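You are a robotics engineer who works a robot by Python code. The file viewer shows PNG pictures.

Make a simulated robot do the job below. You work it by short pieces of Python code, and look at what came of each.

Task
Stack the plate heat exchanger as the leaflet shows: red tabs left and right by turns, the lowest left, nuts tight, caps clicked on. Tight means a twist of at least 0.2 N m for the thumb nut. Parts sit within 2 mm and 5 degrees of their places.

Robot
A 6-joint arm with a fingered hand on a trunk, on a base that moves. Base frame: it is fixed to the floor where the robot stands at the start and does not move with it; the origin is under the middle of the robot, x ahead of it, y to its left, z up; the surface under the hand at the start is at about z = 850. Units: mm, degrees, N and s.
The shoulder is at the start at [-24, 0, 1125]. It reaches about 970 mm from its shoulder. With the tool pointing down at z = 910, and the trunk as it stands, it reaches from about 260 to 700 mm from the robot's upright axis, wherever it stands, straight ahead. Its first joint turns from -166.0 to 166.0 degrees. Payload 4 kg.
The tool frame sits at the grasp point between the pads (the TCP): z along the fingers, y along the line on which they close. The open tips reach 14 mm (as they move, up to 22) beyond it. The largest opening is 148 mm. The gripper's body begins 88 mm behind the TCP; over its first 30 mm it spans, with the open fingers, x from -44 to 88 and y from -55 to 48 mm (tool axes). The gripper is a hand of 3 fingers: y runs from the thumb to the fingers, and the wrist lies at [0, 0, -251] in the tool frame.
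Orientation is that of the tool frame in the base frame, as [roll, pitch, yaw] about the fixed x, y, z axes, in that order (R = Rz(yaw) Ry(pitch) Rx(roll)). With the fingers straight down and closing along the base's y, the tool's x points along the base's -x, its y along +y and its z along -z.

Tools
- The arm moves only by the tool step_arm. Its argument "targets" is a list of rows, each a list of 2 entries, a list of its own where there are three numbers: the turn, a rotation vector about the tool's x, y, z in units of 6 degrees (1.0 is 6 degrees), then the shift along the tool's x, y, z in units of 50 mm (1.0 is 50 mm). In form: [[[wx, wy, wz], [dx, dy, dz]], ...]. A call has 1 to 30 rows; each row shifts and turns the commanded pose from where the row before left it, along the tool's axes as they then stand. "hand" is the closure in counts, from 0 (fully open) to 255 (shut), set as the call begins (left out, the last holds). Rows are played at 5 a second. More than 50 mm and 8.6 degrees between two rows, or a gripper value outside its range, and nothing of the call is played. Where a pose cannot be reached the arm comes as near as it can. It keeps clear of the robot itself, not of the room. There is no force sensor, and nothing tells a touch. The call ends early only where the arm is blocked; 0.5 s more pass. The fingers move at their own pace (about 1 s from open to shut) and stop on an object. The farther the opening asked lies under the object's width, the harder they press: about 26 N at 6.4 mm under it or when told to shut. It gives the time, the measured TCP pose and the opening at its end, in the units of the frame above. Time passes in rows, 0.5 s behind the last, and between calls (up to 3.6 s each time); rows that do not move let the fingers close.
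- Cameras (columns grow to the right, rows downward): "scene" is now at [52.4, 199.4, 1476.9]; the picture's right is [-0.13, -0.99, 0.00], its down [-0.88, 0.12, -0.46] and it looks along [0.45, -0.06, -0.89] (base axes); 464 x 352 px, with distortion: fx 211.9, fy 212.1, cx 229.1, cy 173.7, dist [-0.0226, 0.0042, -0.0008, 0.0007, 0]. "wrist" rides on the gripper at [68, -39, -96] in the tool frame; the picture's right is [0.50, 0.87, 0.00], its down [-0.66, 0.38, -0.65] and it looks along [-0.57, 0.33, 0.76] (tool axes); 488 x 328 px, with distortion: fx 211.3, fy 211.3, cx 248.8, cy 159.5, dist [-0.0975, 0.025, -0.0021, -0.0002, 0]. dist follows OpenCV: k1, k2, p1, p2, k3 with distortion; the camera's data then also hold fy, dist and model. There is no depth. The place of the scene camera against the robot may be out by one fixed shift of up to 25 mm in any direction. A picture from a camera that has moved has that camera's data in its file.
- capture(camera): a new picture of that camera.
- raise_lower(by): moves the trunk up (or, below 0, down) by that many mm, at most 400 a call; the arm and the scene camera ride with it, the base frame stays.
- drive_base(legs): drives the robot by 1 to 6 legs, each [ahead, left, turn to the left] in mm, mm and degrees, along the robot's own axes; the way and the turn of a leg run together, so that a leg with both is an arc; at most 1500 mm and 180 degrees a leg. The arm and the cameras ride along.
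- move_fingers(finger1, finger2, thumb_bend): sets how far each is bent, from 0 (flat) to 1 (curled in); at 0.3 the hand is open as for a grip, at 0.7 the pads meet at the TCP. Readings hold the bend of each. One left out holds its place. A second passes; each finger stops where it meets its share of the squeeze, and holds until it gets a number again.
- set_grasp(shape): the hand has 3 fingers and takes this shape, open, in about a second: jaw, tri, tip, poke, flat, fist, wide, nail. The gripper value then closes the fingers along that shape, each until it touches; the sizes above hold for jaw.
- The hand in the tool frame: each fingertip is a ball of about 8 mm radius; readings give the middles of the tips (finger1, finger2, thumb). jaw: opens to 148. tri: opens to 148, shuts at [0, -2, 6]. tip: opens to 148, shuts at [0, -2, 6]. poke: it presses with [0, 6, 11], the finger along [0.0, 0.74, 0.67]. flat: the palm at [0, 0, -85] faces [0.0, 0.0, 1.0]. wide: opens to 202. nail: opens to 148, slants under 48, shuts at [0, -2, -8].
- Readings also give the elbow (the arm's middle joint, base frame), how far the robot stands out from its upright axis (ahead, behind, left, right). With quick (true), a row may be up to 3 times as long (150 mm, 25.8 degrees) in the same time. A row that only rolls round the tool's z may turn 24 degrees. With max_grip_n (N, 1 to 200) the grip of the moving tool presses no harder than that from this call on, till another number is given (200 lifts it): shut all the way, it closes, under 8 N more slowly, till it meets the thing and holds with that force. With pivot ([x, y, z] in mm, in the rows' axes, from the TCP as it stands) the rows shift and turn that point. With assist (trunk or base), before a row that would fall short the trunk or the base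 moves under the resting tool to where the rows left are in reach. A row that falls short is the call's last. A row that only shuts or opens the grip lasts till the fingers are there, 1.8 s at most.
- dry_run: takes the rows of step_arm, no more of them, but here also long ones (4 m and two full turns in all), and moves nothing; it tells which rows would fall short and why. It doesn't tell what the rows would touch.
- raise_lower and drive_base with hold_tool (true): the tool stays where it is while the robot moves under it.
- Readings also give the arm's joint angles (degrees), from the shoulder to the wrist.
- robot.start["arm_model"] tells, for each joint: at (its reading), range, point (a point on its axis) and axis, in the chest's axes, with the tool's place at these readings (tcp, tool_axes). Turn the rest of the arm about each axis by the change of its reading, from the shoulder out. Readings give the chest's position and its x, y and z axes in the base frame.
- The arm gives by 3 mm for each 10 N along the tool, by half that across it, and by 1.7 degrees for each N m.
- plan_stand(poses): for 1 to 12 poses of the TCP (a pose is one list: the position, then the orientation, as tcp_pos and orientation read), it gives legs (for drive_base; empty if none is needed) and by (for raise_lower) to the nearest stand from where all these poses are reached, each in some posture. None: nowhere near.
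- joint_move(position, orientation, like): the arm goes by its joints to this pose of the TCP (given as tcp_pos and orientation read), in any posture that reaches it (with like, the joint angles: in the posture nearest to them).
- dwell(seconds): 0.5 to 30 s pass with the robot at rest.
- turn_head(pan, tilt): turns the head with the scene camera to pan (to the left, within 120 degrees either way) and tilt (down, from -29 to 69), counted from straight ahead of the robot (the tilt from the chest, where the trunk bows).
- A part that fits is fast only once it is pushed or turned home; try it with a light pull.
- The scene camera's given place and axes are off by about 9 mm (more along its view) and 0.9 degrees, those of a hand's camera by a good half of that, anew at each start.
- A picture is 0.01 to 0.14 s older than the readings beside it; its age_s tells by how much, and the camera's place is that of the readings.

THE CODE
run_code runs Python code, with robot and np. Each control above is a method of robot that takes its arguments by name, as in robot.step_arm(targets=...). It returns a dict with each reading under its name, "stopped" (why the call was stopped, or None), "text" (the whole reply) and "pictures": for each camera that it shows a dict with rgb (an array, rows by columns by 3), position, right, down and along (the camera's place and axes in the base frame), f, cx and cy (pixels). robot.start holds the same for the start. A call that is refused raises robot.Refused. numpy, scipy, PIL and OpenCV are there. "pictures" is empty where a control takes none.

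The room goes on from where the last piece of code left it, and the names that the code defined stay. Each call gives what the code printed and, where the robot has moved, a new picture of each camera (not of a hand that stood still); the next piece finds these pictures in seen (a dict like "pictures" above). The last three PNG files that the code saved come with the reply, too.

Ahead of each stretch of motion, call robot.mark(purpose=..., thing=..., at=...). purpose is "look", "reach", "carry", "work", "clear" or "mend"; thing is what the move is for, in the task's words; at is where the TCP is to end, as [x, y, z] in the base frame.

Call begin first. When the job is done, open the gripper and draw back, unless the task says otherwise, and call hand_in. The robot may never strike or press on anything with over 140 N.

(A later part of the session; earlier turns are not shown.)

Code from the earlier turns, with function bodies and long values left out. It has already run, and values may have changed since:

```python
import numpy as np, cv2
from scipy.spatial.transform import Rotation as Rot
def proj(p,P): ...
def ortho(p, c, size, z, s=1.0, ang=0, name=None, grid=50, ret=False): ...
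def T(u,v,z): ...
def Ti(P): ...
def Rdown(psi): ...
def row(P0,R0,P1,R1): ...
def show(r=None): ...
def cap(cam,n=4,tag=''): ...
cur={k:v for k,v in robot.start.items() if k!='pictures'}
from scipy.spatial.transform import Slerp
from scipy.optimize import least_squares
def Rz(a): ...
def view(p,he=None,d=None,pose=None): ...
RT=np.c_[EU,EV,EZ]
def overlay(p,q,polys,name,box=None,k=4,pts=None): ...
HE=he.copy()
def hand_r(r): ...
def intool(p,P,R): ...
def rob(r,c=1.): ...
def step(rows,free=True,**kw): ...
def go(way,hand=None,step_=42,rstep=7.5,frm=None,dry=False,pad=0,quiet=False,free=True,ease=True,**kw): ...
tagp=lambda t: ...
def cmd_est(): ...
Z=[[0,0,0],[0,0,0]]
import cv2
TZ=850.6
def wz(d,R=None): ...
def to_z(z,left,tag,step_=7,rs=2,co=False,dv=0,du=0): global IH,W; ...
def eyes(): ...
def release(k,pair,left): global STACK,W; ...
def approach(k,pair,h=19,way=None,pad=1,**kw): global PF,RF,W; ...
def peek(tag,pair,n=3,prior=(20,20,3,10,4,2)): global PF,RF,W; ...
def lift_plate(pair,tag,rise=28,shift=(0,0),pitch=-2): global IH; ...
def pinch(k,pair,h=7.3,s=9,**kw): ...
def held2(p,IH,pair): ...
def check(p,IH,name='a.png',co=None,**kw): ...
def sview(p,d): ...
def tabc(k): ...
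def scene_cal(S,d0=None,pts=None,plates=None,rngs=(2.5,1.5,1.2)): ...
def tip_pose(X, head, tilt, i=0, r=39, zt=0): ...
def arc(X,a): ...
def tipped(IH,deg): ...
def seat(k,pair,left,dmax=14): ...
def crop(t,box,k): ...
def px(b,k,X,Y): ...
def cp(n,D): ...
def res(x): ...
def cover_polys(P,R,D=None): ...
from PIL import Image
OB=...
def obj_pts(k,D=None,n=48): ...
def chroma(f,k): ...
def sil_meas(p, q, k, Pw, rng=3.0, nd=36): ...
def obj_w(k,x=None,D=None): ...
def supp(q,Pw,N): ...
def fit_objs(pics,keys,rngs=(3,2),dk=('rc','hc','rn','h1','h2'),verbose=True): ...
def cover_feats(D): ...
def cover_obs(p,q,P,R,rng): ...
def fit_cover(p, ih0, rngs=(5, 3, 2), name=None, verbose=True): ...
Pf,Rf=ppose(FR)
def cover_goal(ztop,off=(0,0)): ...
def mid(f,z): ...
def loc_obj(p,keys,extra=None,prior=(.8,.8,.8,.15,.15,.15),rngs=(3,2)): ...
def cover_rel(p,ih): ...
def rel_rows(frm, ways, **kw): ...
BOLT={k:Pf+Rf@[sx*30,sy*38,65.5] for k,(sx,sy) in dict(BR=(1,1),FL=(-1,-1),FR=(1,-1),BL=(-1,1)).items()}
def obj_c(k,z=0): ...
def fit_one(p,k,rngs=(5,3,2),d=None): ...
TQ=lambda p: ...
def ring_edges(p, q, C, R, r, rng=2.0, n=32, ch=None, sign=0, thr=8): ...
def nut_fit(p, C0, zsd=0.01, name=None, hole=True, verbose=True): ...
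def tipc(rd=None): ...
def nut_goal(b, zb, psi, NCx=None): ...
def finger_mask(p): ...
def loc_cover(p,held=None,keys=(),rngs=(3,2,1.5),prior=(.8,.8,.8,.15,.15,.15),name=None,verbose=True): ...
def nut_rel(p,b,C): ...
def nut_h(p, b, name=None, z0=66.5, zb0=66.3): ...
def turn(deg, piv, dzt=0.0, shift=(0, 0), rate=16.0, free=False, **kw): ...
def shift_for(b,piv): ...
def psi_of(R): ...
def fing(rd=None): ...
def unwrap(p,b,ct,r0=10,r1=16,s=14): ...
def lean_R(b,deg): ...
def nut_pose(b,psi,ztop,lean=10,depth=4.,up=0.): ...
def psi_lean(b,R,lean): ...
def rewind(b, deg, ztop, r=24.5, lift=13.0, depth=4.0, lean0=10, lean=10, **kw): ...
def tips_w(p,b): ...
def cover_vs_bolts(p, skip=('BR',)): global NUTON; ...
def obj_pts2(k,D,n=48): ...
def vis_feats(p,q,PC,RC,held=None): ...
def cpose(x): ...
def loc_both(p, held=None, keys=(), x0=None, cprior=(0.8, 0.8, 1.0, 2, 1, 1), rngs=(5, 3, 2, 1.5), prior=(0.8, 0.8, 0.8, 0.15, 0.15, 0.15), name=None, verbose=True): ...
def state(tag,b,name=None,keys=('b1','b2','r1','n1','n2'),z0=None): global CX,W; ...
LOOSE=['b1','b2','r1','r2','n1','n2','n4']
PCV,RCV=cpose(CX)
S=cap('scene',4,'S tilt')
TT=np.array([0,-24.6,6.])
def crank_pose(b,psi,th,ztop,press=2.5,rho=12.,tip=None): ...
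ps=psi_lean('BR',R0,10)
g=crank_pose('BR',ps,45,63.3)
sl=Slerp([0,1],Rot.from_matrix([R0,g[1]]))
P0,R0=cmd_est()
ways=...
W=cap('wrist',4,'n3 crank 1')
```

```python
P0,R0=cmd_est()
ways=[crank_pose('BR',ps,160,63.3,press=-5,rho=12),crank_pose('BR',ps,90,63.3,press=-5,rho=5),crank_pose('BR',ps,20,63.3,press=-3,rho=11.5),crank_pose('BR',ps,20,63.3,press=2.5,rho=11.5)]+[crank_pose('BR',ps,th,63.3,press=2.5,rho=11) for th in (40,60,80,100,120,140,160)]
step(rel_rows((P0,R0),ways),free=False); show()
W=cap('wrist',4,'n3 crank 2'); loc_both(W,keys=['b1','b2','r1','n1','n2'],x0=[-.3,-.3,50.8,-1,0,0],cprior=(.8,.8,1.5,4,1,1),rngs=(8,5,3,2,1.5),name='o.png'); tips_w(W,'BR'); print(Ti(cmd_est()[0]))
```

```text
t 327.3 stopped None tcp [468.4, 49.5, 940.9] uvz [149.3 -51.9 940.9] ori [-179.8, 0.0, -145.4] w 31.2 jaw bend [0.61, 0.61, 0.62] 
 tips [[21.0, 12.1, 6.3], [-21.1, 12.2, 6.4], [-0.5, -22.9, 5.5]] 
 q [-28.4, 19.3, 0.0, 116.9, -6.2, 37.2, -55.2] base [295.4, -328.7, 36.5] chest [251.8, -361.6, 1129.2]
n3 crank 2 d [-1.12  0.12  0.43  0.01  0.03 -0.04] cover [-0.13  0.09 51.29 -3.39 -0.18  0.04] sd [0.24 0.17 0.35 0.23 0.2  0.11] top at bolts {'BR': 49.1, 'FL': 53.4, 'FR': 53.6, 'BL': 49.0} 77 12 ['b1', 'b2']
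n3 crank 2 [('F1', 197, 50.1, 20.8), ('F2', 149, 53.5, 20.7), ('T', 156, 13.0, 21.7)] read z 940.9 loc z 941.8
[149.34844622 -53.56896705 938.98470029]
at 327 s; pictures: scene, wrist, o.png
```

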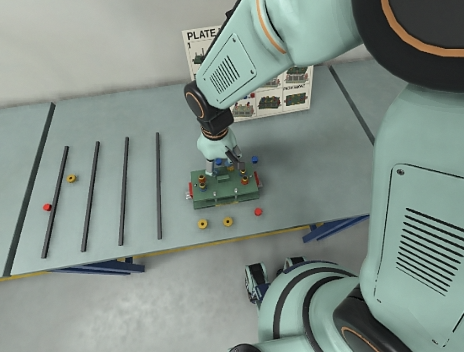

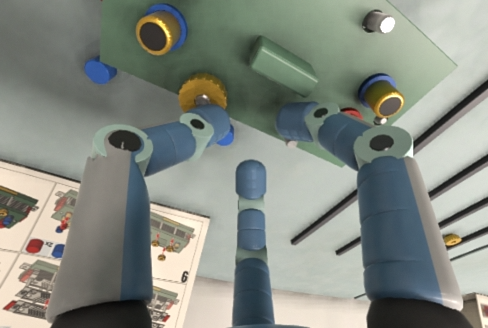

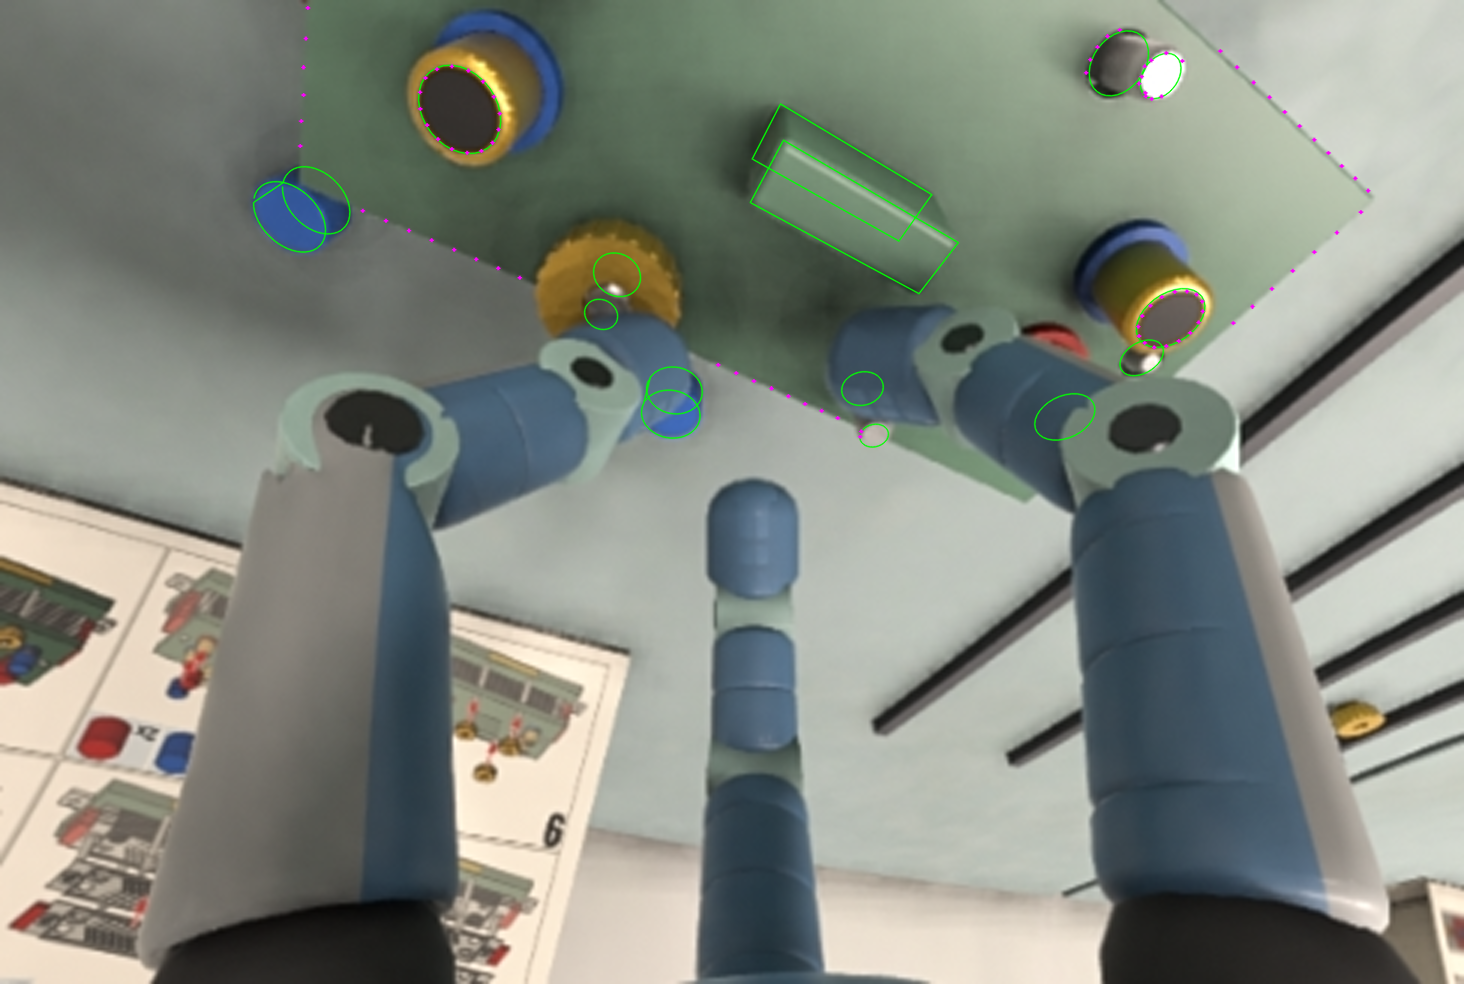

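```python
ims=[]
for t in ['n3 back','n3 crank pre','n3 crank 1','n3 crank 2']:
    p=tagp(t); q=view(p,HE,p['d3']); B=BOLT['BR']
    im=ortho(q,B,(44,44),Pf[2]+63.5,s=14,ang=37,grid=0)
    im=np.clip(im*1.5,0,255).astype(np.uint8)
    cv2.circle(im,(308,308),int(13.1*14),(0,255,0),1); cv2.circle(im,(308,308),int(4.4*14),(0,255,0),1); cv2.putText(im,t,(5,20),0,.7,(255,0,255),2); ims.append(im)
    v=B-q['position']; print(t,(RT.T@v).round(1))
Image.fromarray(np.vstack([np.hstack(ims[:2]),np.hstack(ims[2:])])).save('t.png')
```

```text
n3 back [ -27.5   47.4 -110.9]
n3 crank pre [ -19.5   55.3 -108.5]
n3 crank 1 [   0.2   57.3 -105.7]
n3 crank 2 [  -1.6   58.4 -105.8]
at 327 s; pictures: t.png
```

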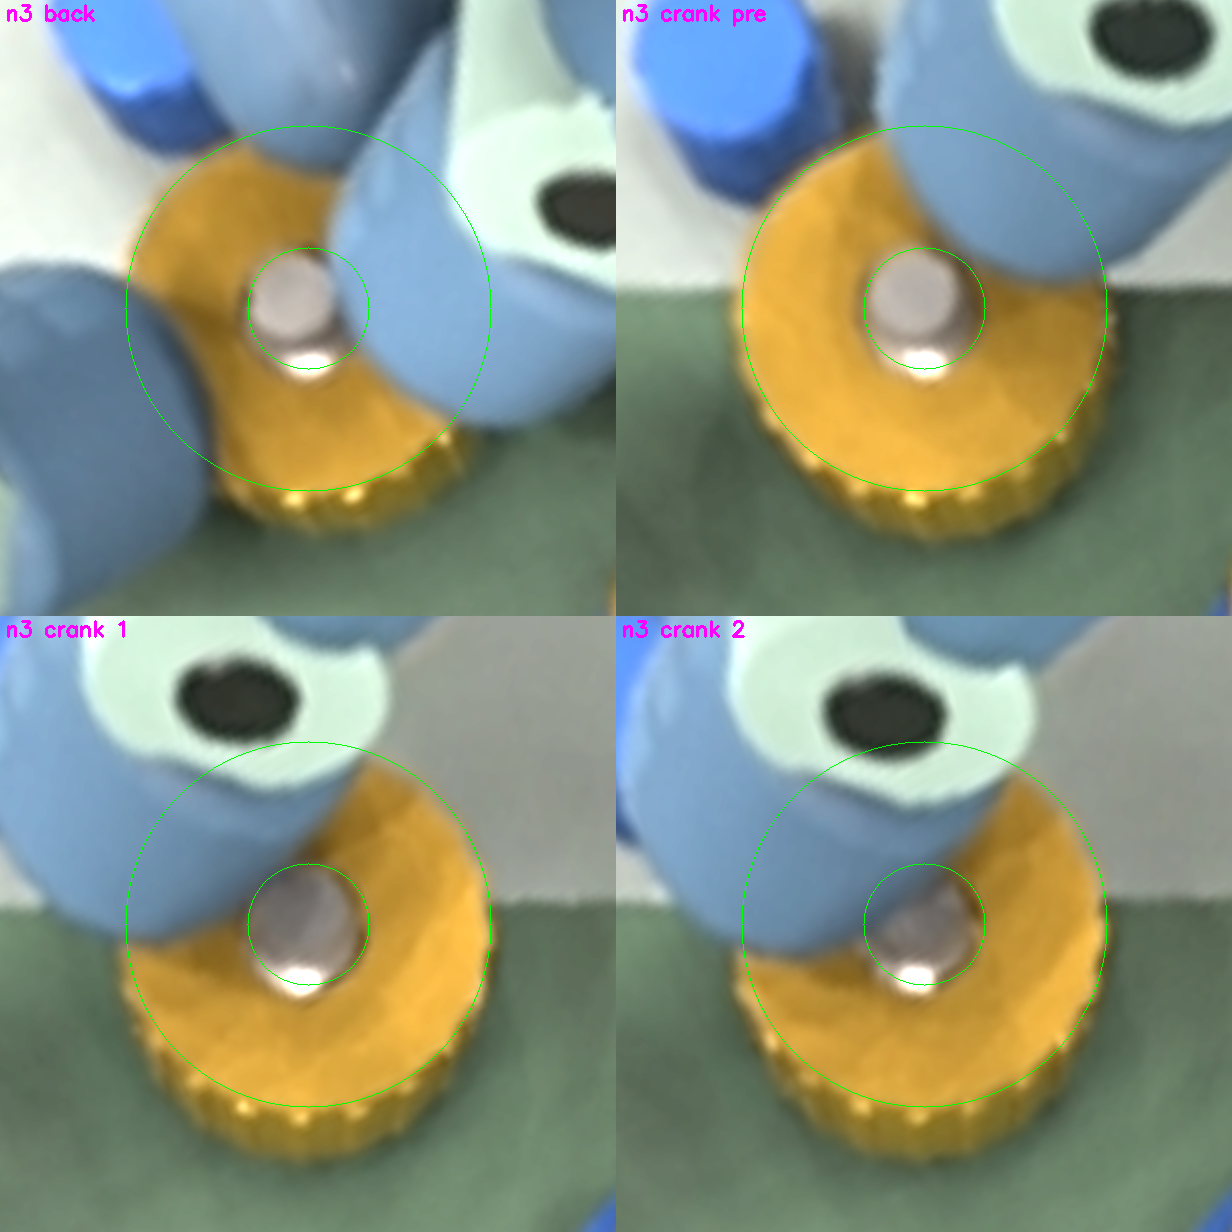

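```python
def unwrap_w(p,b,z,r0=10.5,r1=16,s=12):
    q=view(p,HE,p['d3']); ct=nut_c(p,b,z); a=np.radians(np.arange(0,360,.25)); rr=np.linspace(r1,r0,int((r1-r0)*s))
    X=ct+np.stack([np.outer(rr,np.cos(a)),np.outer(rr,np.sin(a)),np.zeros((len(rr),len(a)))],-1)@RT.T; uv=proj(q,X).astype(np.float32)
    im=cv2.remap(p['rgbf'].astype(np.float32),uv[...,0],uv[...,1],cv2.INTER_CUBIC); im=np.clip(im*(230/np.percentile(im[...,0],97)),0,255).astype(np.uint8).copy()
    for d in range(0,360,18): cv2.line(im,(int(d*4),0),(int(d*4),8),(255,0,255),1)
    cv2.putText(im,p['tag'],(4,20),0,.5,(0,255,0),1); return im
def nut_c(p,b,z):
    q=view(p,HE,p['d3']); f=p['rgbf']; yel=np.minimum(f[...,0],f[...,1]*1.3)-f[...,2]; C=np.r_[BOLT[b][:2],Pf[2]+z]; fm=cv2.erode(finger_mask(p),np.ones((3,3))); vd=C-q['position']; vd[2]=0; vd/=np.linalg.norm(vd)
    for g_ in (3,2):
        E1,U1,N1=ring_edges(p,q,C,np.eye(3),4.35,g_,ch=yel,sign=1); E2,U2,N2=ring_edges(p,q,C,np.eye(3),13.15,g_,n=72,ch=yel,sign=-1,thr=10)
        ok=(E2@vd>-.1)&(fm[np.round(U2[:,1]).astype(int),np.round(U2[:,0]).astype(int)]==0); E2,U2,N2=E2[ok],U2[ok],N2[ok]
        ok=(E1@vd<.5); E1,U1,N1=E1[ok],U1[ok],N1[ok]; C0=C.copy()
        s=least_squares(lambda x:np.r_[rob(((proj(q,C0+[*x,0]+E1*4.35)-U1)*N1).sum(1)/.3),rob(((proj(q,C0+[*x,0]+E2*13.15)-U2)*N2).sum(1)/.4),x/2],np.zeros(2)); C=C0+[*s.x,0]
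    return C
Image.fromarray(np.vstack([unwrap_w(tagp(t),'BR',z) for t,z in [('n3 g4 t63',64.3),('n3 g4 t162',64),('n3 g4 t279',64),('n3 re4',64),('n3 g5',64),('n3 g5 t99',63.4),('n3 g5 t144',63.2),('n3 g5 t180',63.2),('n3 back',63.2),('n3 crank pre',63.2),('n3 crank 1',63.2),('n3 crank 2',63.2)]])).save('u.png')
```

```text
at 327 s; pictures: u.png
```

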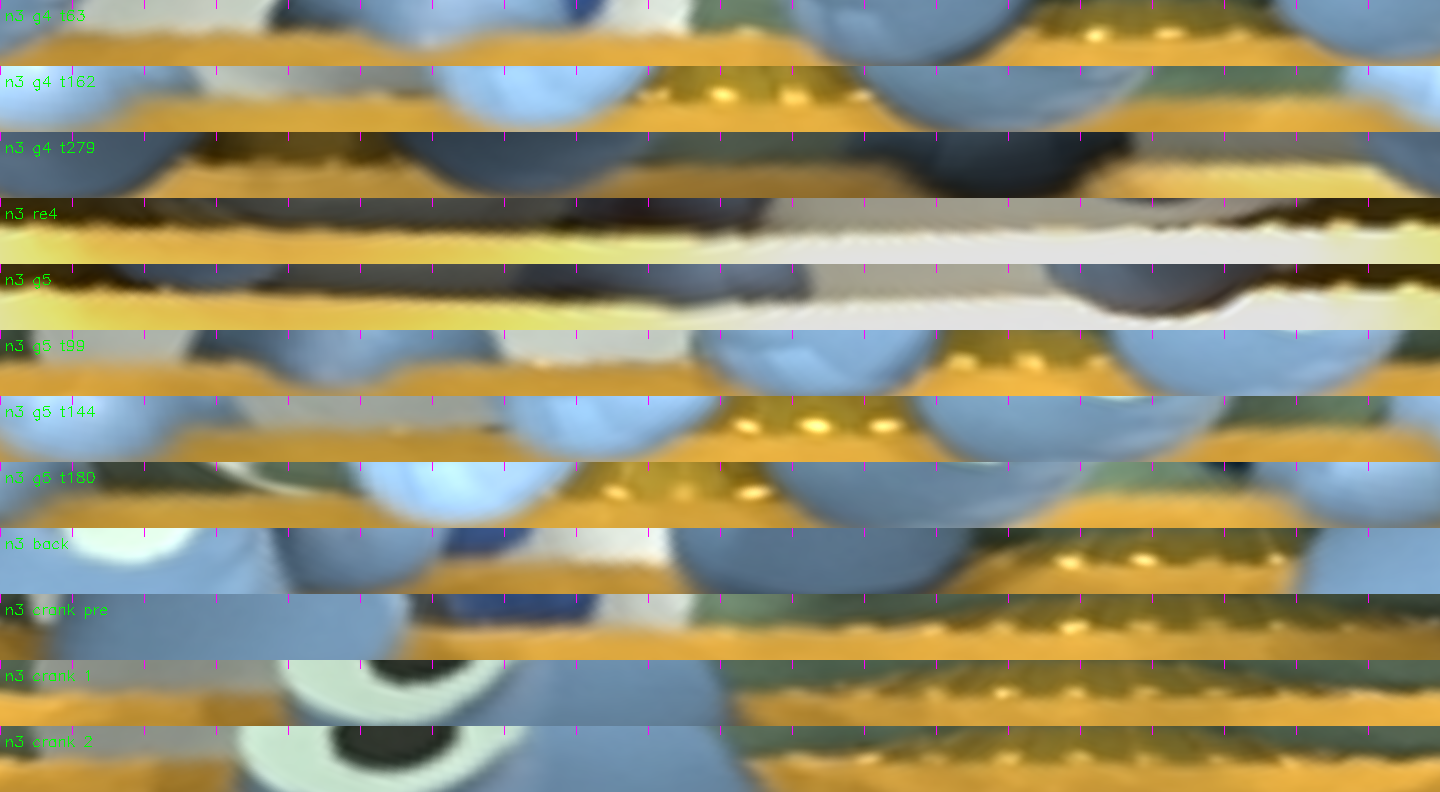

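```python
OB.update(b1=[150.4,2.0],b2=[271.1,-10.0])
P0,R0=cmd_est(); g=(obj_c('n1',17.2+30),Rdown(259))
def arc_way(P0,R0,g,dpsi,pts):
    # pts: (fraction of the way, z, fraction of the turn); dpsi: the turn about the vertical, the rest of the rotation is spread evenly
    rest=Rot.from_matrix(g[1]@(Rz(dpsi)@R0).T).as_rotvec(); out=[]
    for f,z,fr in pts:
        X=P0+(g[0]-P0)*f; X[2]=z; out.append((X,Rot.from_rotvec(rest*fr).as_matrix()@Rz(dpsi*fr)@R0))
    return out
way=arc_way(P0,R0,g,259-psi_of(R0),[(0,955,0.0),(.1,968,.1),(.75,968,.7),(1,945,.95),(1,g[0][2],1)])
go(way,frm=(P0,R0),dry=True,step=36,rstep=8.3)
for b in ['FL']:
    for ps_,l in [(247,0),(247,10),(-80,10)]:
        X=nut_pose(b,ps_,65,l); rows=[row(P0,R0,*X)]
        print(ps_,l,robot.dry_run(targets=[[[float(x) for x in a] for a in rows[0]]])['text'][:330])
```

```text
19 every row is in reach
247 0 every row is in reach
fingertips at the last pose, as now bent (base frame): [[402.0, 1.0, 924.0], [364.0, 17.0, 924.0], [397.0, 41.0, 924.0]]
247 10 every row is in reach
fingertips at the last pose, as now bent (base frame): [[402.0, 1.0, 923.0], [364.0, 17.0, 922.0], [397.0, 41.0, 928.0]]
-80 10 would fall short: row 1 (row 1: joint 6 at its end (1 is at the shoulder); short by 2.0 mm and 6.0 degrees; another posture of the arm reaches the last pose; with assist the robot looks for a place from which the rows are in reach)
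fingertips at the last pose, as now bent (base frame): [[411.0, 12.0, 925.0], [369.0, 5.0, 921.0],
at 327 s; pictures: scene, wrist
```

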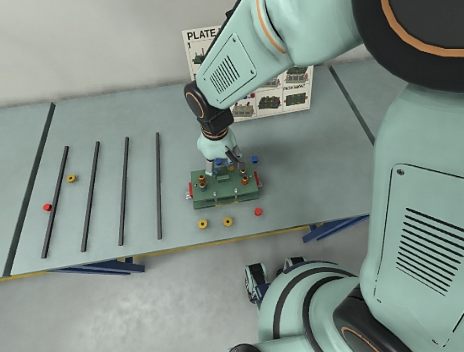

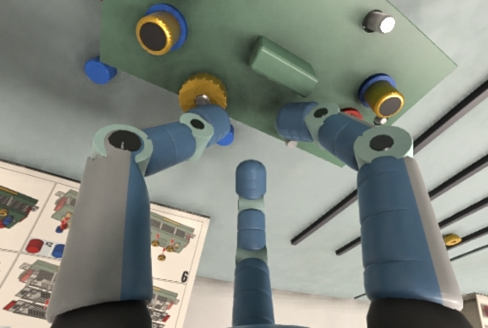

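```python
robot.mark(purpose='reach',thing='thumb nut',at=g[0].tolist())
go(way,frm=(P0,R0),step=36,rstep=8.3,hand=186)
W=cap('wrist',4,'pre n1'); x,X=fit_one(W,'n1'); q=view(W)
overlay(W,q,[obj_w('n1',x)]+cover_polys(PCV,RCV),'o.png',k=3)
S=cap('scene',4,'S tilt2'); Image.fromarray(S['rgb']).crop((170,135,280,235)).resize((990,900),Image.BICUBIC).save('s.png')
```

```text
t 331.6 stopped None tcp [309.1, 19.6, 898.1] uvz [  77.3 -197.1  898.1] ori [179.9, 0.0, -11.3] w 40.5 jaw bend [0.59, 0.59, 0.59] 
 tips [[23.4, 13.6, 6.4], [-23.6, 14.1, 5.6], [0.0, -27.6, 6.4]] 
 q [-49.1, 19.7, 0.0, 131.2, -13.8, 24.9, -161.1] base [295.4, -328.7, 36.5] chest [251.8, -361.6, 1129.2]
 err uvz [-0.31  0.06  0.3 ] rot [-0.1   0.02 -0.3 ]
n1 [  76.01 -197.07] was [  77.65 -197.2 ] n 29 bias 0.15
at 332 s; pictures: scene, wrist, o.png, s.png
```

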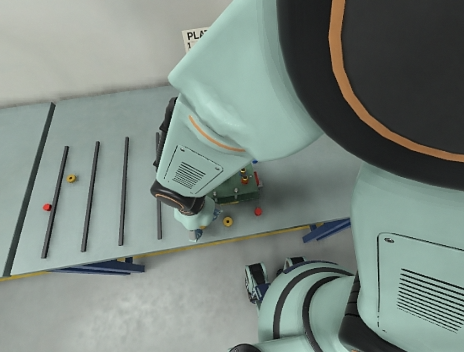

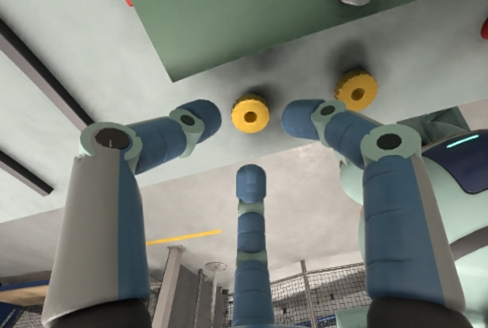

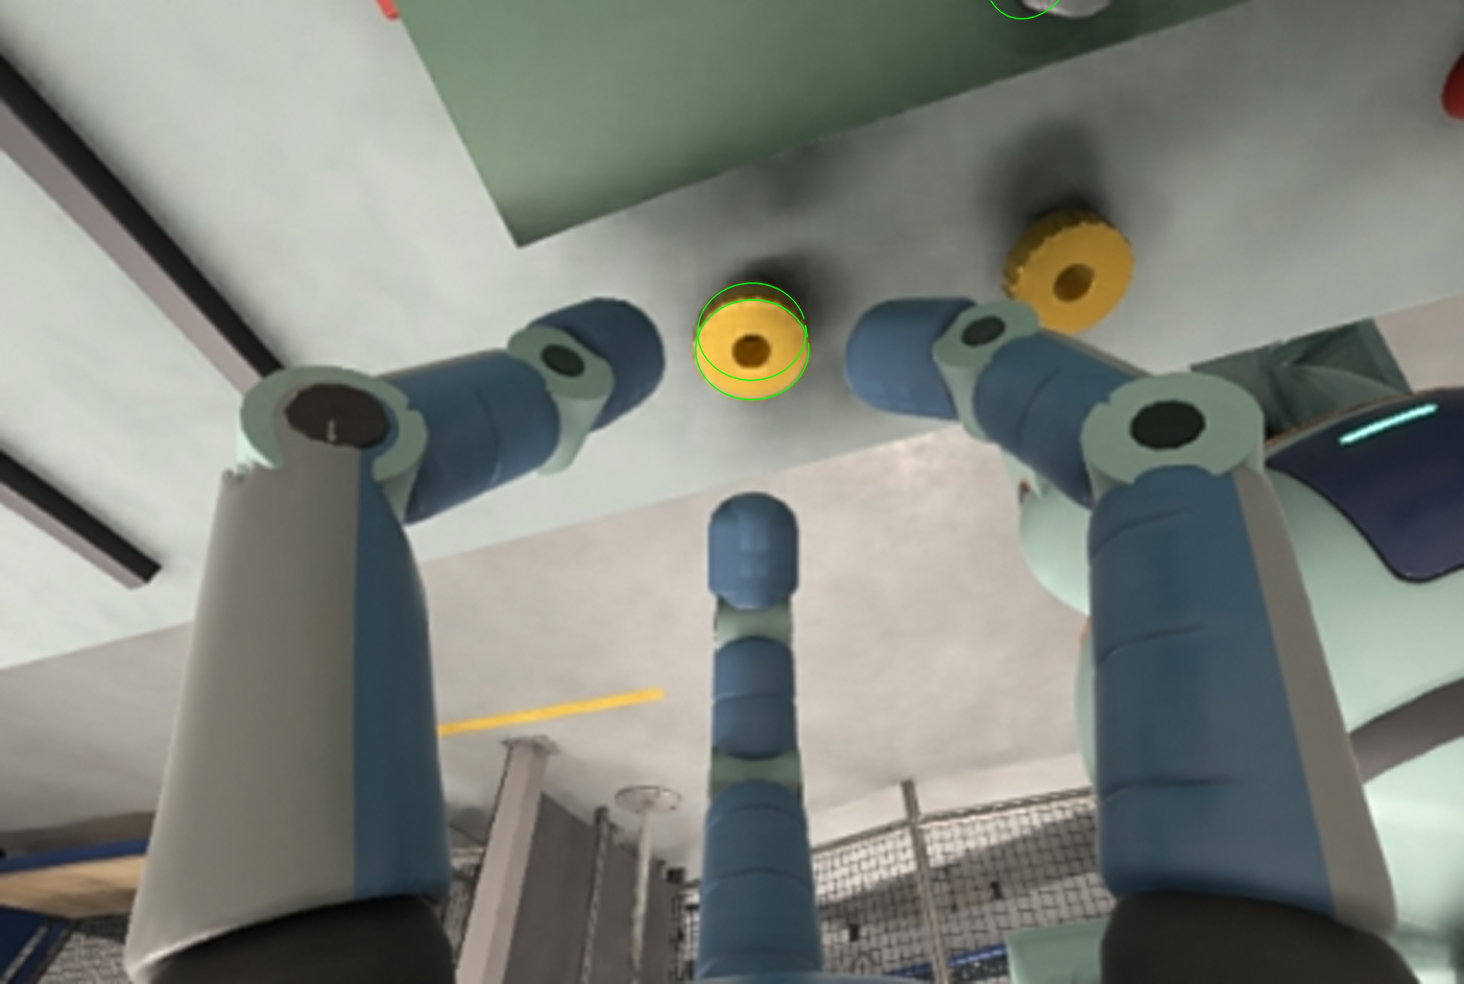

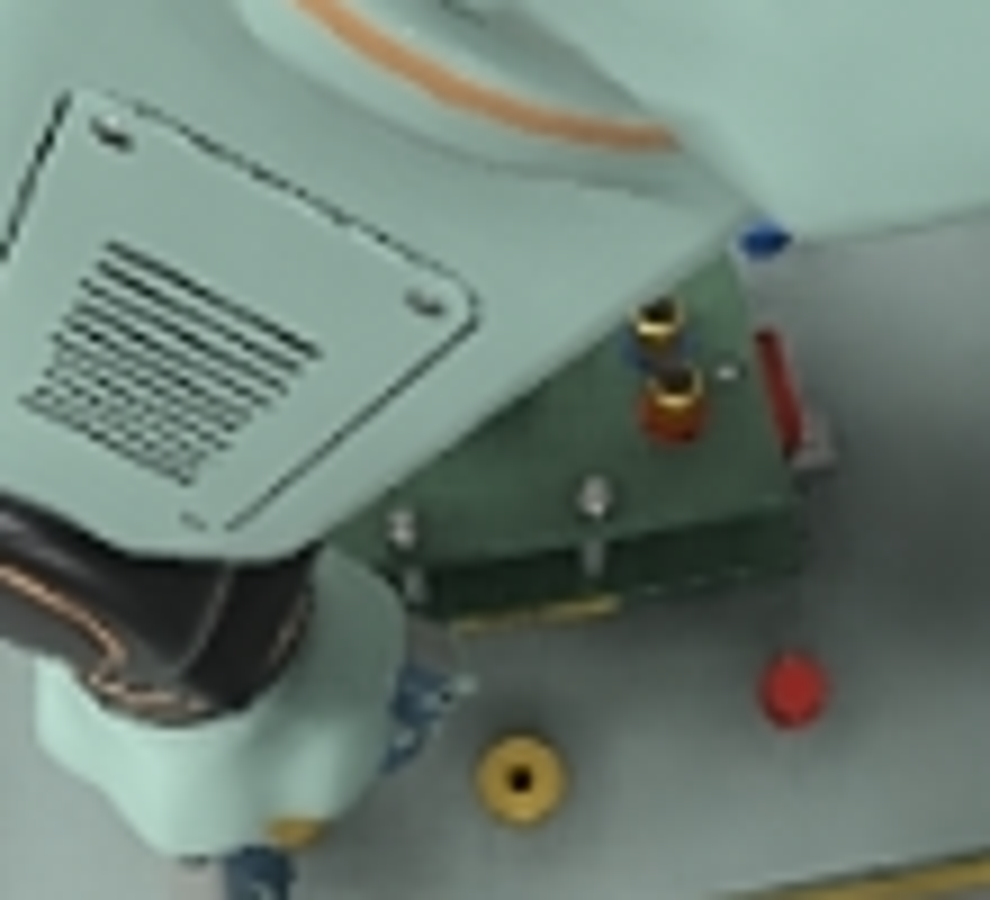

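```python
for roll in (0,-3.4,-5,-6.9):
    PC,RC=cpose(np.array([-.3,0,50+24*np.sin(np.radians(-roll)),roll,0,0])); print(roll,proj(q,PC+RC@[-92,-47.9,0]).round(1),'seen (172.7,81.7)')
Pg=T(x[0],x[1],867.4); Rg=Rdown(259); P0,R0=cmd_est(); print(Ti(P0),Ti(W['tcp'][0]))
robot.mark(purpose='reach',thing='thumb nut',at=Pg.tolist())
go([(Pg+[0,0,12],Rg),(Pg,Rg)],frm=(P0,R0),step=14)
W=cap('wrist',4,'at n1'); x,X=fit_one(W,'n1'); print('nut in tool',intool(W,T(x[0],x[1],TZ+14),np.eye(3))[0].round(2))
```

```text
0 [177.1  78.3] seen (172.7,81.7)
-3.4 [174.   82.3] seen (172.7,81.7)
-5 [172.4  84.2] seen (172.7,81.7)
-6.9 [170.2  86.4] seen (172.7,81.7)
[  77.62626429 -197.18099164  897.81483431] [  76.17823236 -197.16565751  898.21370247]
t 332.8 stopped None tcp [308.0, 21.5, 869.3] uvz [  75.2 -196.9  869.3] ori [179.9, -0.1, -11.4] w 40.5 jaw bend [0.59, 0.59, 0.59] 
 tips [[23.4, 13.6, 6.4], [-23.6, 14.1, 5.6], [0.0, -27.6, 6.4]] 
 q [-48.8, 24.3, 0.0, 131.4, -16.7, 20.3, -158.0] base [295.5, -328.7, 36.5] chest [251.8, -361.4, 1129.2]
 err uvz [-0.85  0.2   1.9 ] rot [-0.12 -0.08 -0.4 ]
n1 [  75.95 -196.64] was [  77.65 -197.2 ] n 27 bias 0.44
nut in tool [0.79 0.48 4.87]
at 333 s; pictures: scene, wrist
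```

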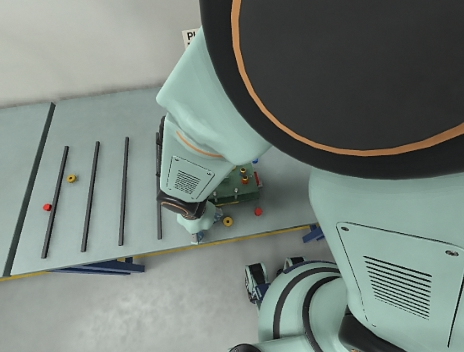

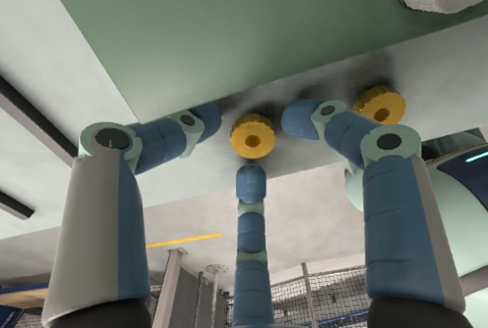

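```python
step([wz(-1.7)],free=False); print(cur['tcp_pos'])
step([Z,Z],free=False,hand=255,max_grip_n=18); show()
W=cap('wrist',4,'grip n1'); view(W); zt=intool(W,T(x[0],x[1],TZ+14),np.eye(3))[0][2]; print('z top',zt); NC=nut_fit(W,[0,0,zt],name='o.png'); fing()
```

```text
[308.1, 22.6, 867.4]
t 335.0 stopped None tcp [308.0, 22.5, 867.3] uvz [  74.4 -196.3  867.3] ori [-180.0, -0.1, -11.3] w 21.1 jaw bend [0.64, 0.65, 0.64] 
 tips [[16.1, 9.8, 6.4], [-14.8, 8.2, 5.1], [0.4, -17.1, 4.1]] 
 q [-48.7, 24.6, 0.0, 131.2, -16.9, 20.1, -158.0] base [295.4, -328.7, 36.5] chest [251.8, -361.4, 1129.2]
z top 2.6975888402541313
grip n1 nut top in tool [ 0.51  1.22  2.7   4.5  13.21] 32 27
  r [18.8 16.9 17.1] lat [0.4 0.3 0.4] centre [ 1.09  0.53  5.2  17.64] lead deg [ 2.  4. -2.]
at 335 s; pictures: scene, wrist, o.png
```

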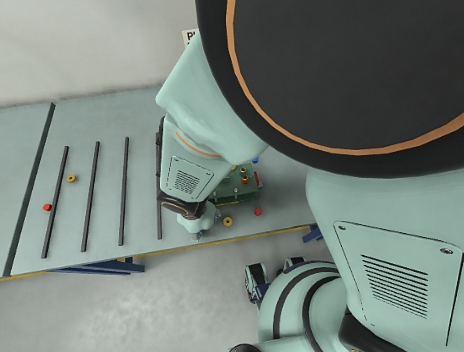

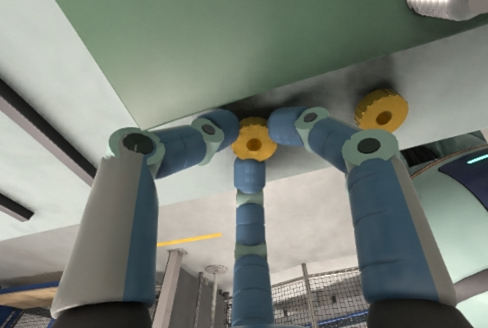

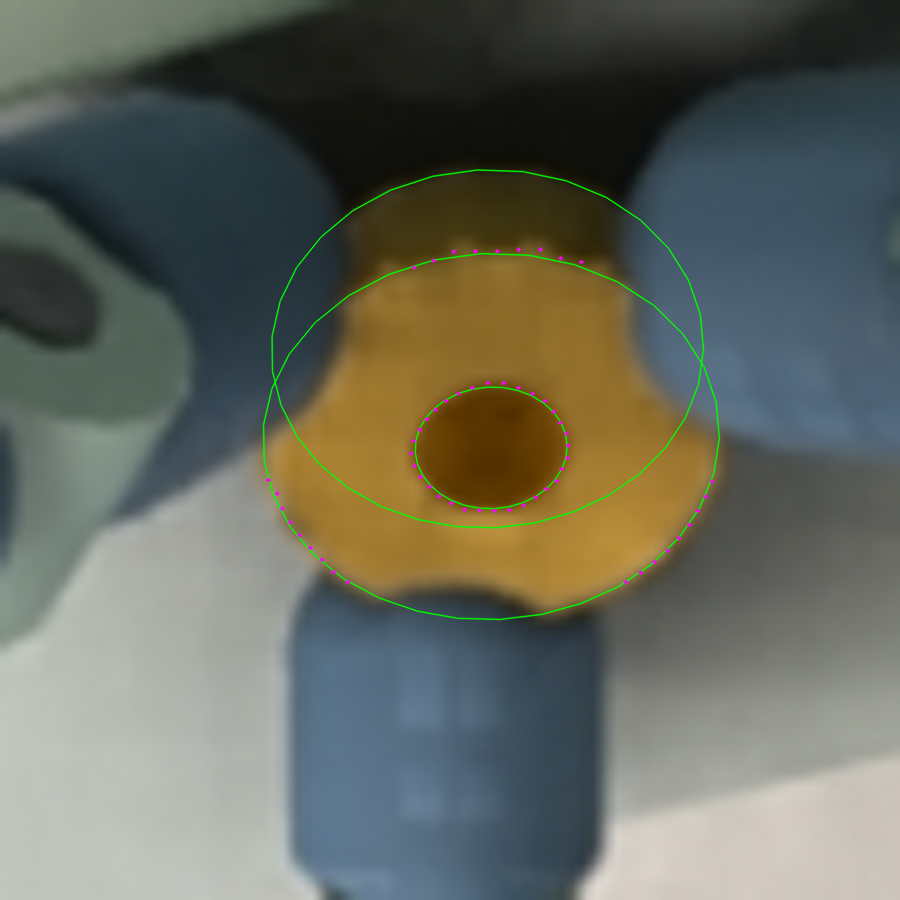

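```python
NH=13.5
def nut_goal(b,zb,psi,NCx=None):
    R=Rdown(psi); c=NC if NCx is None else NCx; return BOLT[b]+[0,0,zb+NH]-R@c,R
def nut_rel(p,b,C):
    Pt,Rt=p['loc']; x=Pt+Rt@(C+[0,0,NH])-BOLT[b]; print('nut underside from bolt end (u,v,z)',(RT.T@x).round(2),'tilt',np.degrees(RT.T@Rt[:,2])[:2].round(2)); return x
NC=np.array([.8,.9,2.3]); g=nut_goal('FL',3.5,248); P0,R0=cmd_est(); print(Ti(g[0]))
way=arc_way(P0,R0,g,-11,[(0,885,0),(0.03,940,.2),(.3,959,.5),(.85,959,1),(1,g[0][2],1)])
robot.mark(purpose='carry',thing='thumb nut',at=g[0].tolist())
go(way,frm=(P0,R0),step=26,pad=1)
LOOSE.remove('n1'); CX=np.array([-.3,0,51.3,-3.3,0,0])
W=cap('wrist',4,'n1 over FL'); NC=nut_fit(W,NC); loc_both(W,held=(NC,13.3,9),keys=['n2','r1'],name='o.png'); nut_rel(W,'FL',NC); fing()
```

```text
[ 123.75139507 -134.36137879  950.48470029]
t 337.3 stopped None tcp [389.5, 22.4, 951.6] uvz [ 123.5 -131.2  951.6] ori [-180.0, 0.0, -21.9] w 21.2 jaw bend [0.64, 0.66, 0.65] 
 tips [[16.1, 9.8, 6.4], [-14.8, 8.2, 5.1], [0.2, -15.8, 5.0]] 
 q [-37.8, 12.8, 0.0, 127.0, -8.3, 34.4, -167.3] base [295.4, -328.7, 36.5] chest [251.7, -361.4, 1129.2]
 err uvz [-0.27  3.12  1.12] rot [ 0.  -0.   0.1]
n1 over FL nut top in tool [ 1.24  1.12  2.3   4.4  13.2 ] 32 27
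n1 over FL d [-1.68 -0.8   0.18 -0.11  0.02 -0.04] cover [ 0.34  0.92 52.22 -5.24 -0.07  0.1 ] sd [0.22 0.2  0.36 0.26 0.21 0.12] top at bolts {'BR': 48.8, 'FL': 55.7, 'FR': 55.7, 'BL': 48.7} 84 15 ['r1']
nut underside from bolt end (u,v,z) [-0.19  0.96  4.67] tilt [ 0.13 -0.06]
  r [18.8 16.9 15.8] lat [0.4 0.3 0.2] centre [ 1.04  1.41  5.5  17.23] lead deg [-1.  7. -3.]
at 337 s; pictures: scene, wrist, o.png
```

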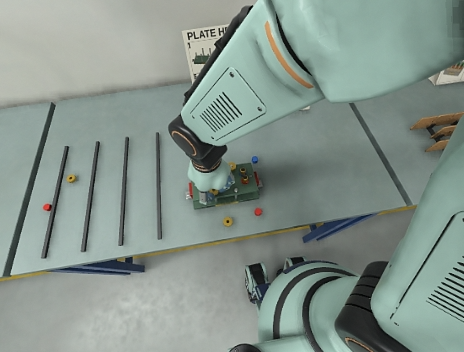

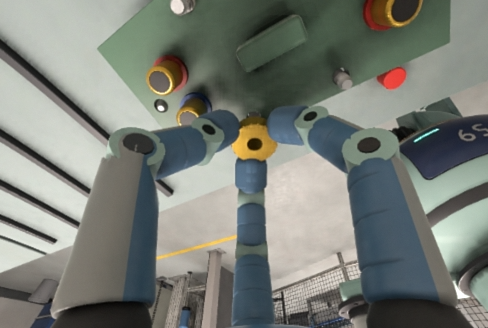

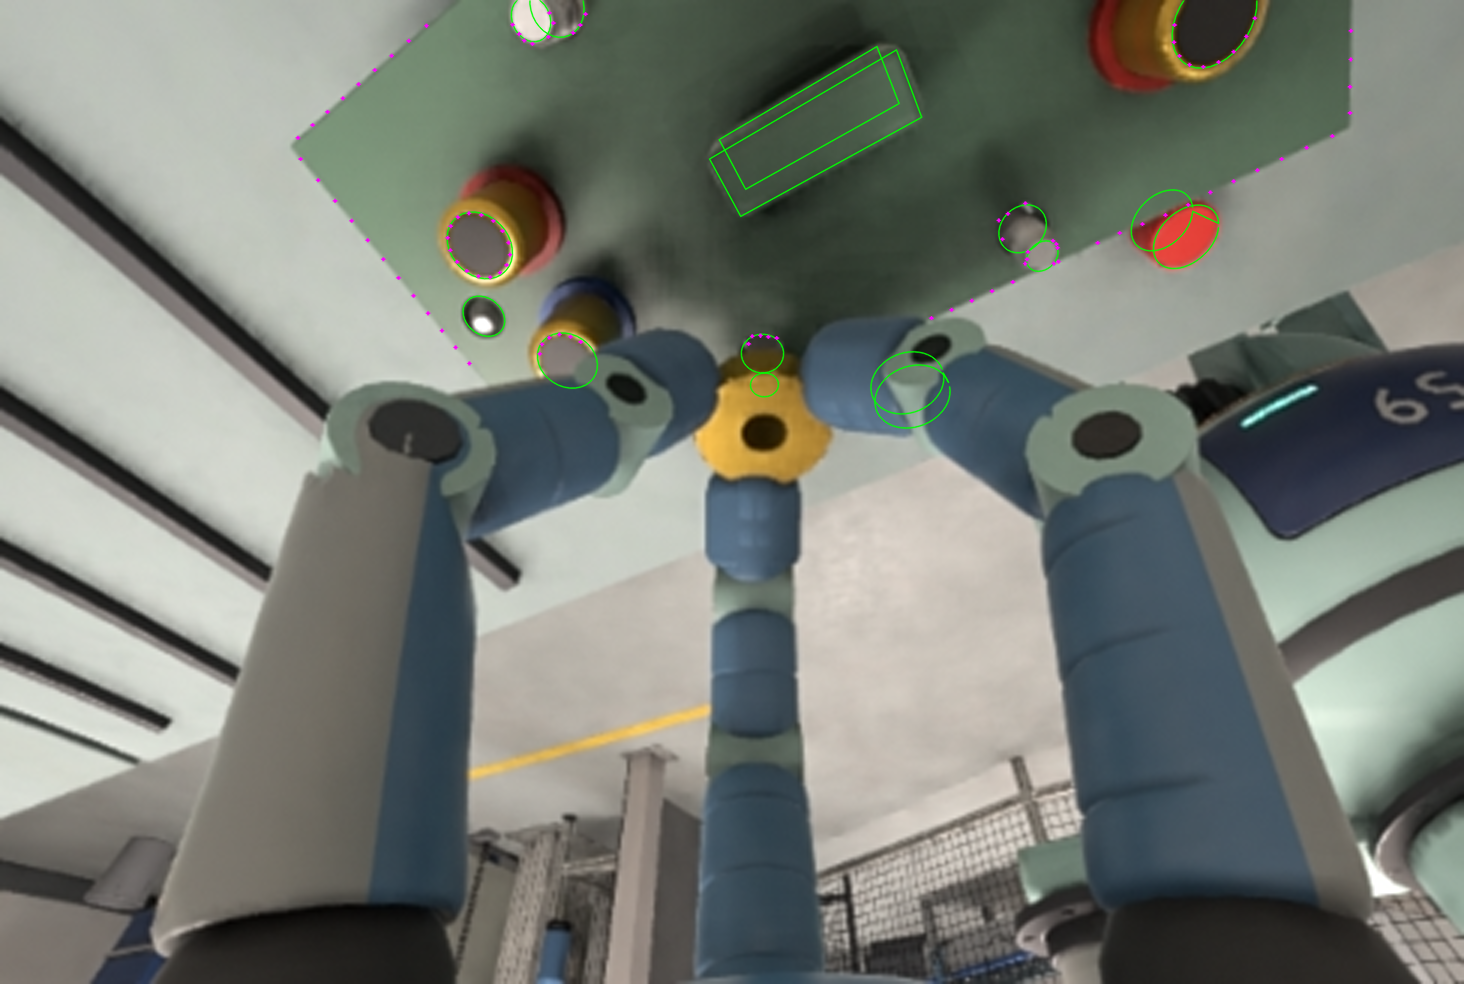

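```python
ways=[nut_goal('FL',z,248) for z in (3,1.5,-.5,-3.5,-7,-10,-12.5,-14.5)]
robot.mark(purpose='carry',thing='thumb nut',at=ways[-1][0].tolist())
step(rel_rows(W['loc'],ways),free=False); show()
NUTON=['BR','FL']; CX=np.array([0,.3,51.5,-4,0,0]); ct=state('n1 on FL','FL','o.png',z0=68)
```

```text
t 339.1 stopped None tcp [387.7, 20.6, 933.4] uvz [ 123.8 -133.8  933.4] ori [-179.9, -0.1, -21.9] w 20.8 jaw bend [0.65, 0.66, 0.65] 
 tips [[16.1, 9.8, 6.4], [-14.1, 8.7, 5.8], [0.2, -15.8, 5.0]] 
 q [-37.7, 15.0, 0.0, 127.9, -9.1, 31.3, -166.5] base [295.4, -328.7, 36.5] chest [251.8, -361.3, 1130.0]
n1 on FL d [ 0.22 -0.44  0.46 -0.11  0.01 -0.03] cover [ 0.4   1.08 51.68 -3.21 -0.    0.06] sd [0.19 0.14 0.3  0.24 0.19 0.11] top at bolts {'BR': 49.6, 'FL': 53.8, 'FR': 53.8, 'BL': 49.6} 72 16 ['r1']
n1 on FL nut top 68.05 lat -0.15 r 4.31 13.14 | bolt end 66.78 lat -0.11 r 3.05 | nut-bolt 1.26 32 17 32
   nut top in tool [1.19 1.29 2.01]
  r [18.8 16.6 15.8] lat [ 0.4 -0.5  0.2] centre [ 1.29  1.26  5.73 17.09] lead deg [-0.  4. -4.]
  J7 -166.5 psi -112.1 actual-cmd in tool [-0.19 -1.34 -2.88] yaw lag 0.15
n1 on FL [('F1', 1, 17.0, 13.2), ('F2', 236, 17.0, 13.7), ('T', 124, 17.2, 14.5)] read z 933.4 loc z 934.2
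at 339 s; pictures: scene, wrist, o.png
```

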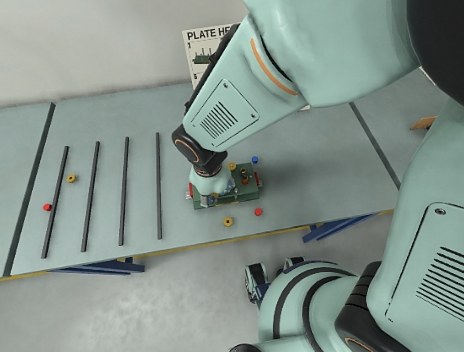

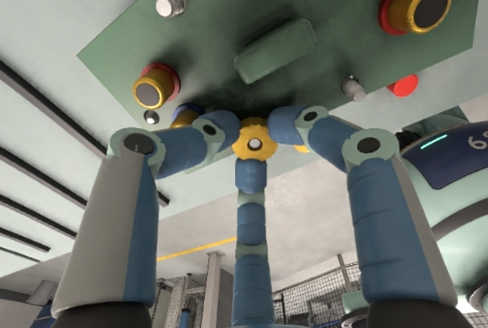

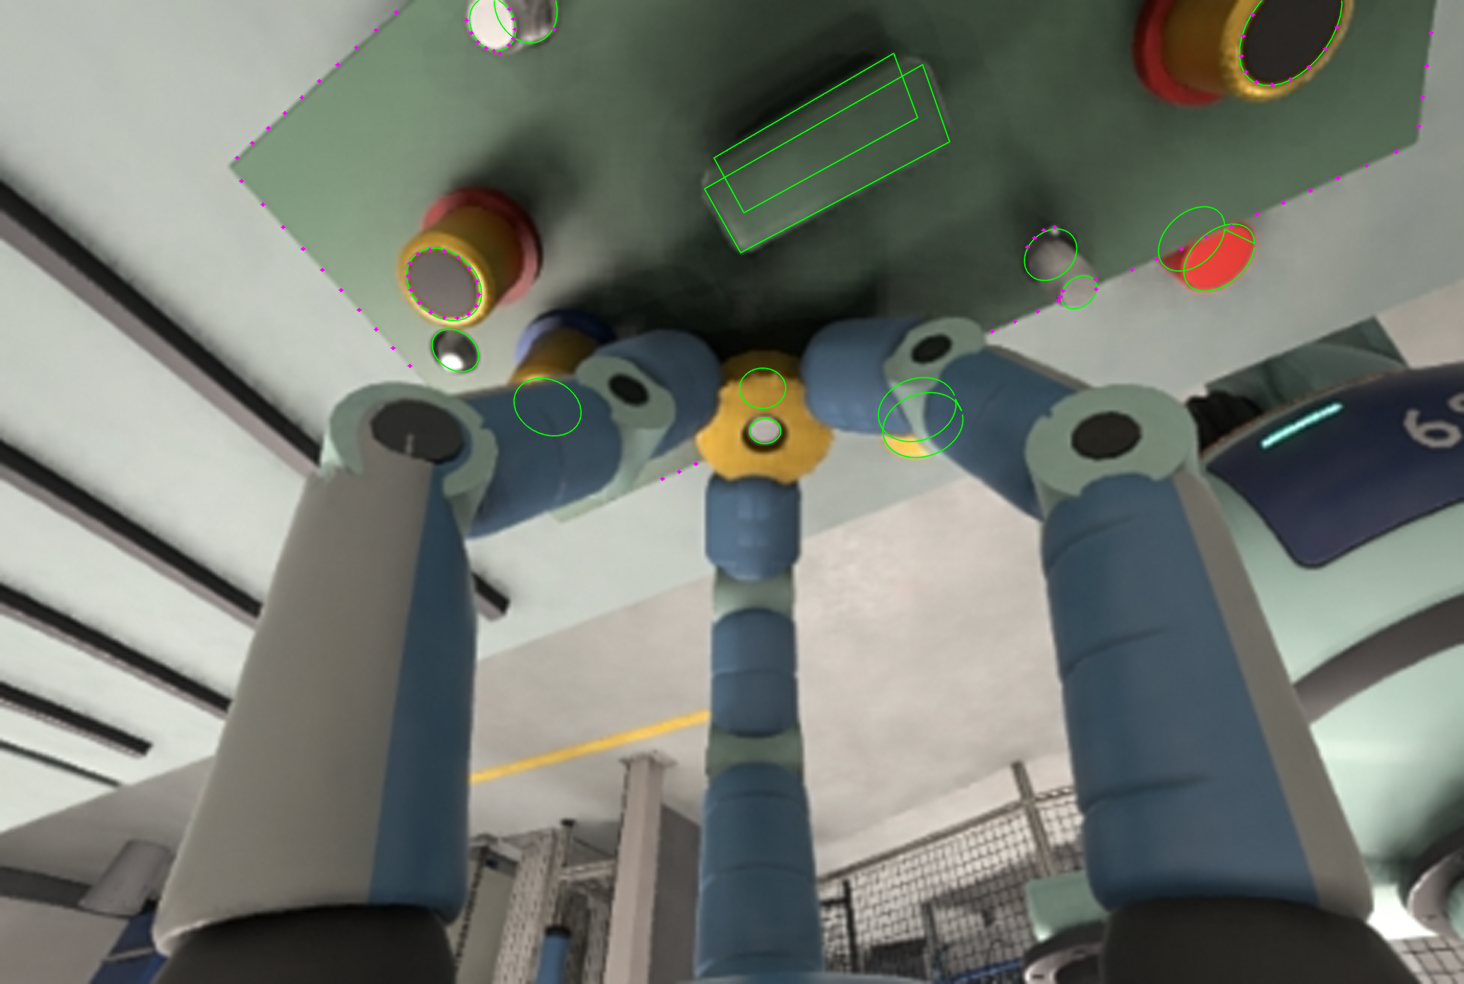

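```python
def lean_to(b,l0,l1,turn_=0.,up=0.,n=2,pv=(0,0,5.3),centre=True):
    P0,R0=cmd_est(); pv=np.array(pv,float); X=P0+R0@pv; ps=psi_lean(b,R0,l0); ways=[]
    X1=np.r_[BOLT[b][:2],X[2]+up] if centre else X+[0,0,up]
    for f in np.arange(1,n+1)/n:
        R=lean_R(b,l0+(l1-l0)*f)@Rdown(ps-turn_*f); ways.append((X+(X1-X)*f-R@pv,R))
    return rel_rows((P0,R0),ways)
def roll_rows(deg,dzt=0.,rate=18.):
    n=max(1,int(np.ceil(abs(deg)/rate))); return [[[0,0,float(deg/n/6)],[0,0,float(dzt/n/50)]] for _ in range(n)]
robot.mark(purpose='work',thing='thumb nut',at=list(map(float,cur['tcp_pos'])))
turn(60,(1,1),dzt=.2,rate=14)
ct=state('n1 t60','FL',z0=68)
```

```text
n1 t60 d [-0.92 -0.86  0.51 -0.06  0.05  0.26] cover [ 0.01  0.67 51.76 -3.3  -0.42 -0.52] sd [0.46 0.16 0.46 0.43 0.37 0.28] top at bolts {'BR': 49.8, 'FL': 53.7, 'FR': 54.2, 'BL': 49.3} 44 20 ['b1', 'n2']
n1 t60 nut top 68.24 lat -0.49 r 3.72 12.88 | bolt end 67.38 lat 0.01 r 3.11 | nut-bolt 0.86 32 7 32
   nut top in tool [1.46 0.42 1.53]
  r [18.2 16.6 15.8] lat [-0.3 -0.5  0.2] centre [ 0.93  1.05  5.2  16.86] lead deg [-3.  3. -2.]
  J7 -106.5 psi -172.1 actual-cmd in tool [-1.49 -0.36 -2.79] yaw lag 0.41
n1 t60 [('F1', 302, 16.3, 14.4), ('F2', 177, 17.7, 13.5), ('T', 66, 16.7, 14.3)] read z 933.9 loc z 933.9
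at 341 s; pictures: scene, wrist
```

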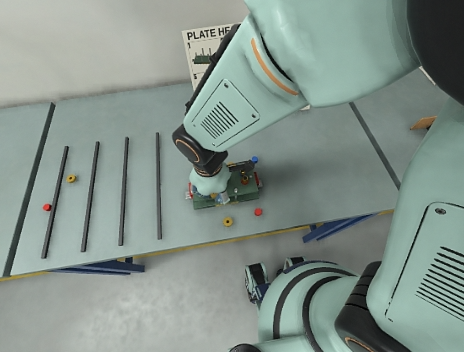

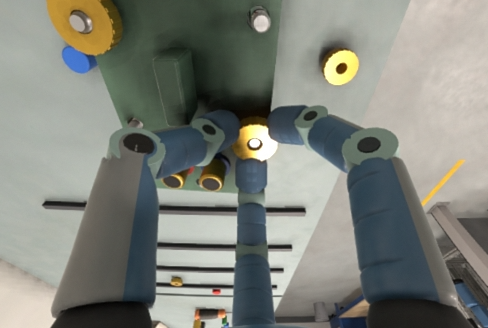

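```python
def stroke(rows,**kw):
    for i in range(0,len(rows),30): step(rows[i:i+30],free=False,**kw)
rows=lean_to('FL',0,9,turn_=10,up=1.2,n=2)+roll_rows(250,dzt=.8,rate=18)+roll_rows(10)
stroke(rows); print(cur['stopped']); ct=state('n1 t330','FL','o.png',z0=67)
```

```text
None
n1 t330 d [ 0.16 -0.31  0.07 -0.01 -0.04  0.03] cover [ 0.36  0.79 51.   -2.29  0.03  0.06] sd [0.39 0.44 0.56 0.3  0.19 0.15] top at bolts {'BR': 49.5, 'FL': 52.5, 'FR': 52.5, 'BL': 49.5} 91 0 ['n2']
n1 t330 nut top 67.12 lat -0.31 r 4.26 13.00 | bolt end 66.83 lat -0.24 r 3.06 | nut-bolt 0.29 32 16 32
   nut top in tool [1.74 0.05 1.45]
  r [18.2 15.5 16.9] lat [-0.3  0.3  0. ] centre [ 1.51 -0.07  4.53 16.9 ] lead deg [ 2.  3. -5.]
  J7 172.9 psi -81.7 actual-cmd in tool [-1.48 -0.86 -1.13] yaw lag 0.17
n1 t330 [('F1', 31, 16.4, 13.4), ('F2', 264, 16.6, 11.8), ('T', 156, 17.6, 15.4)] read z 932.2 loc z 932.6
at 344 s; pictures: scene, wrist, o.png
```

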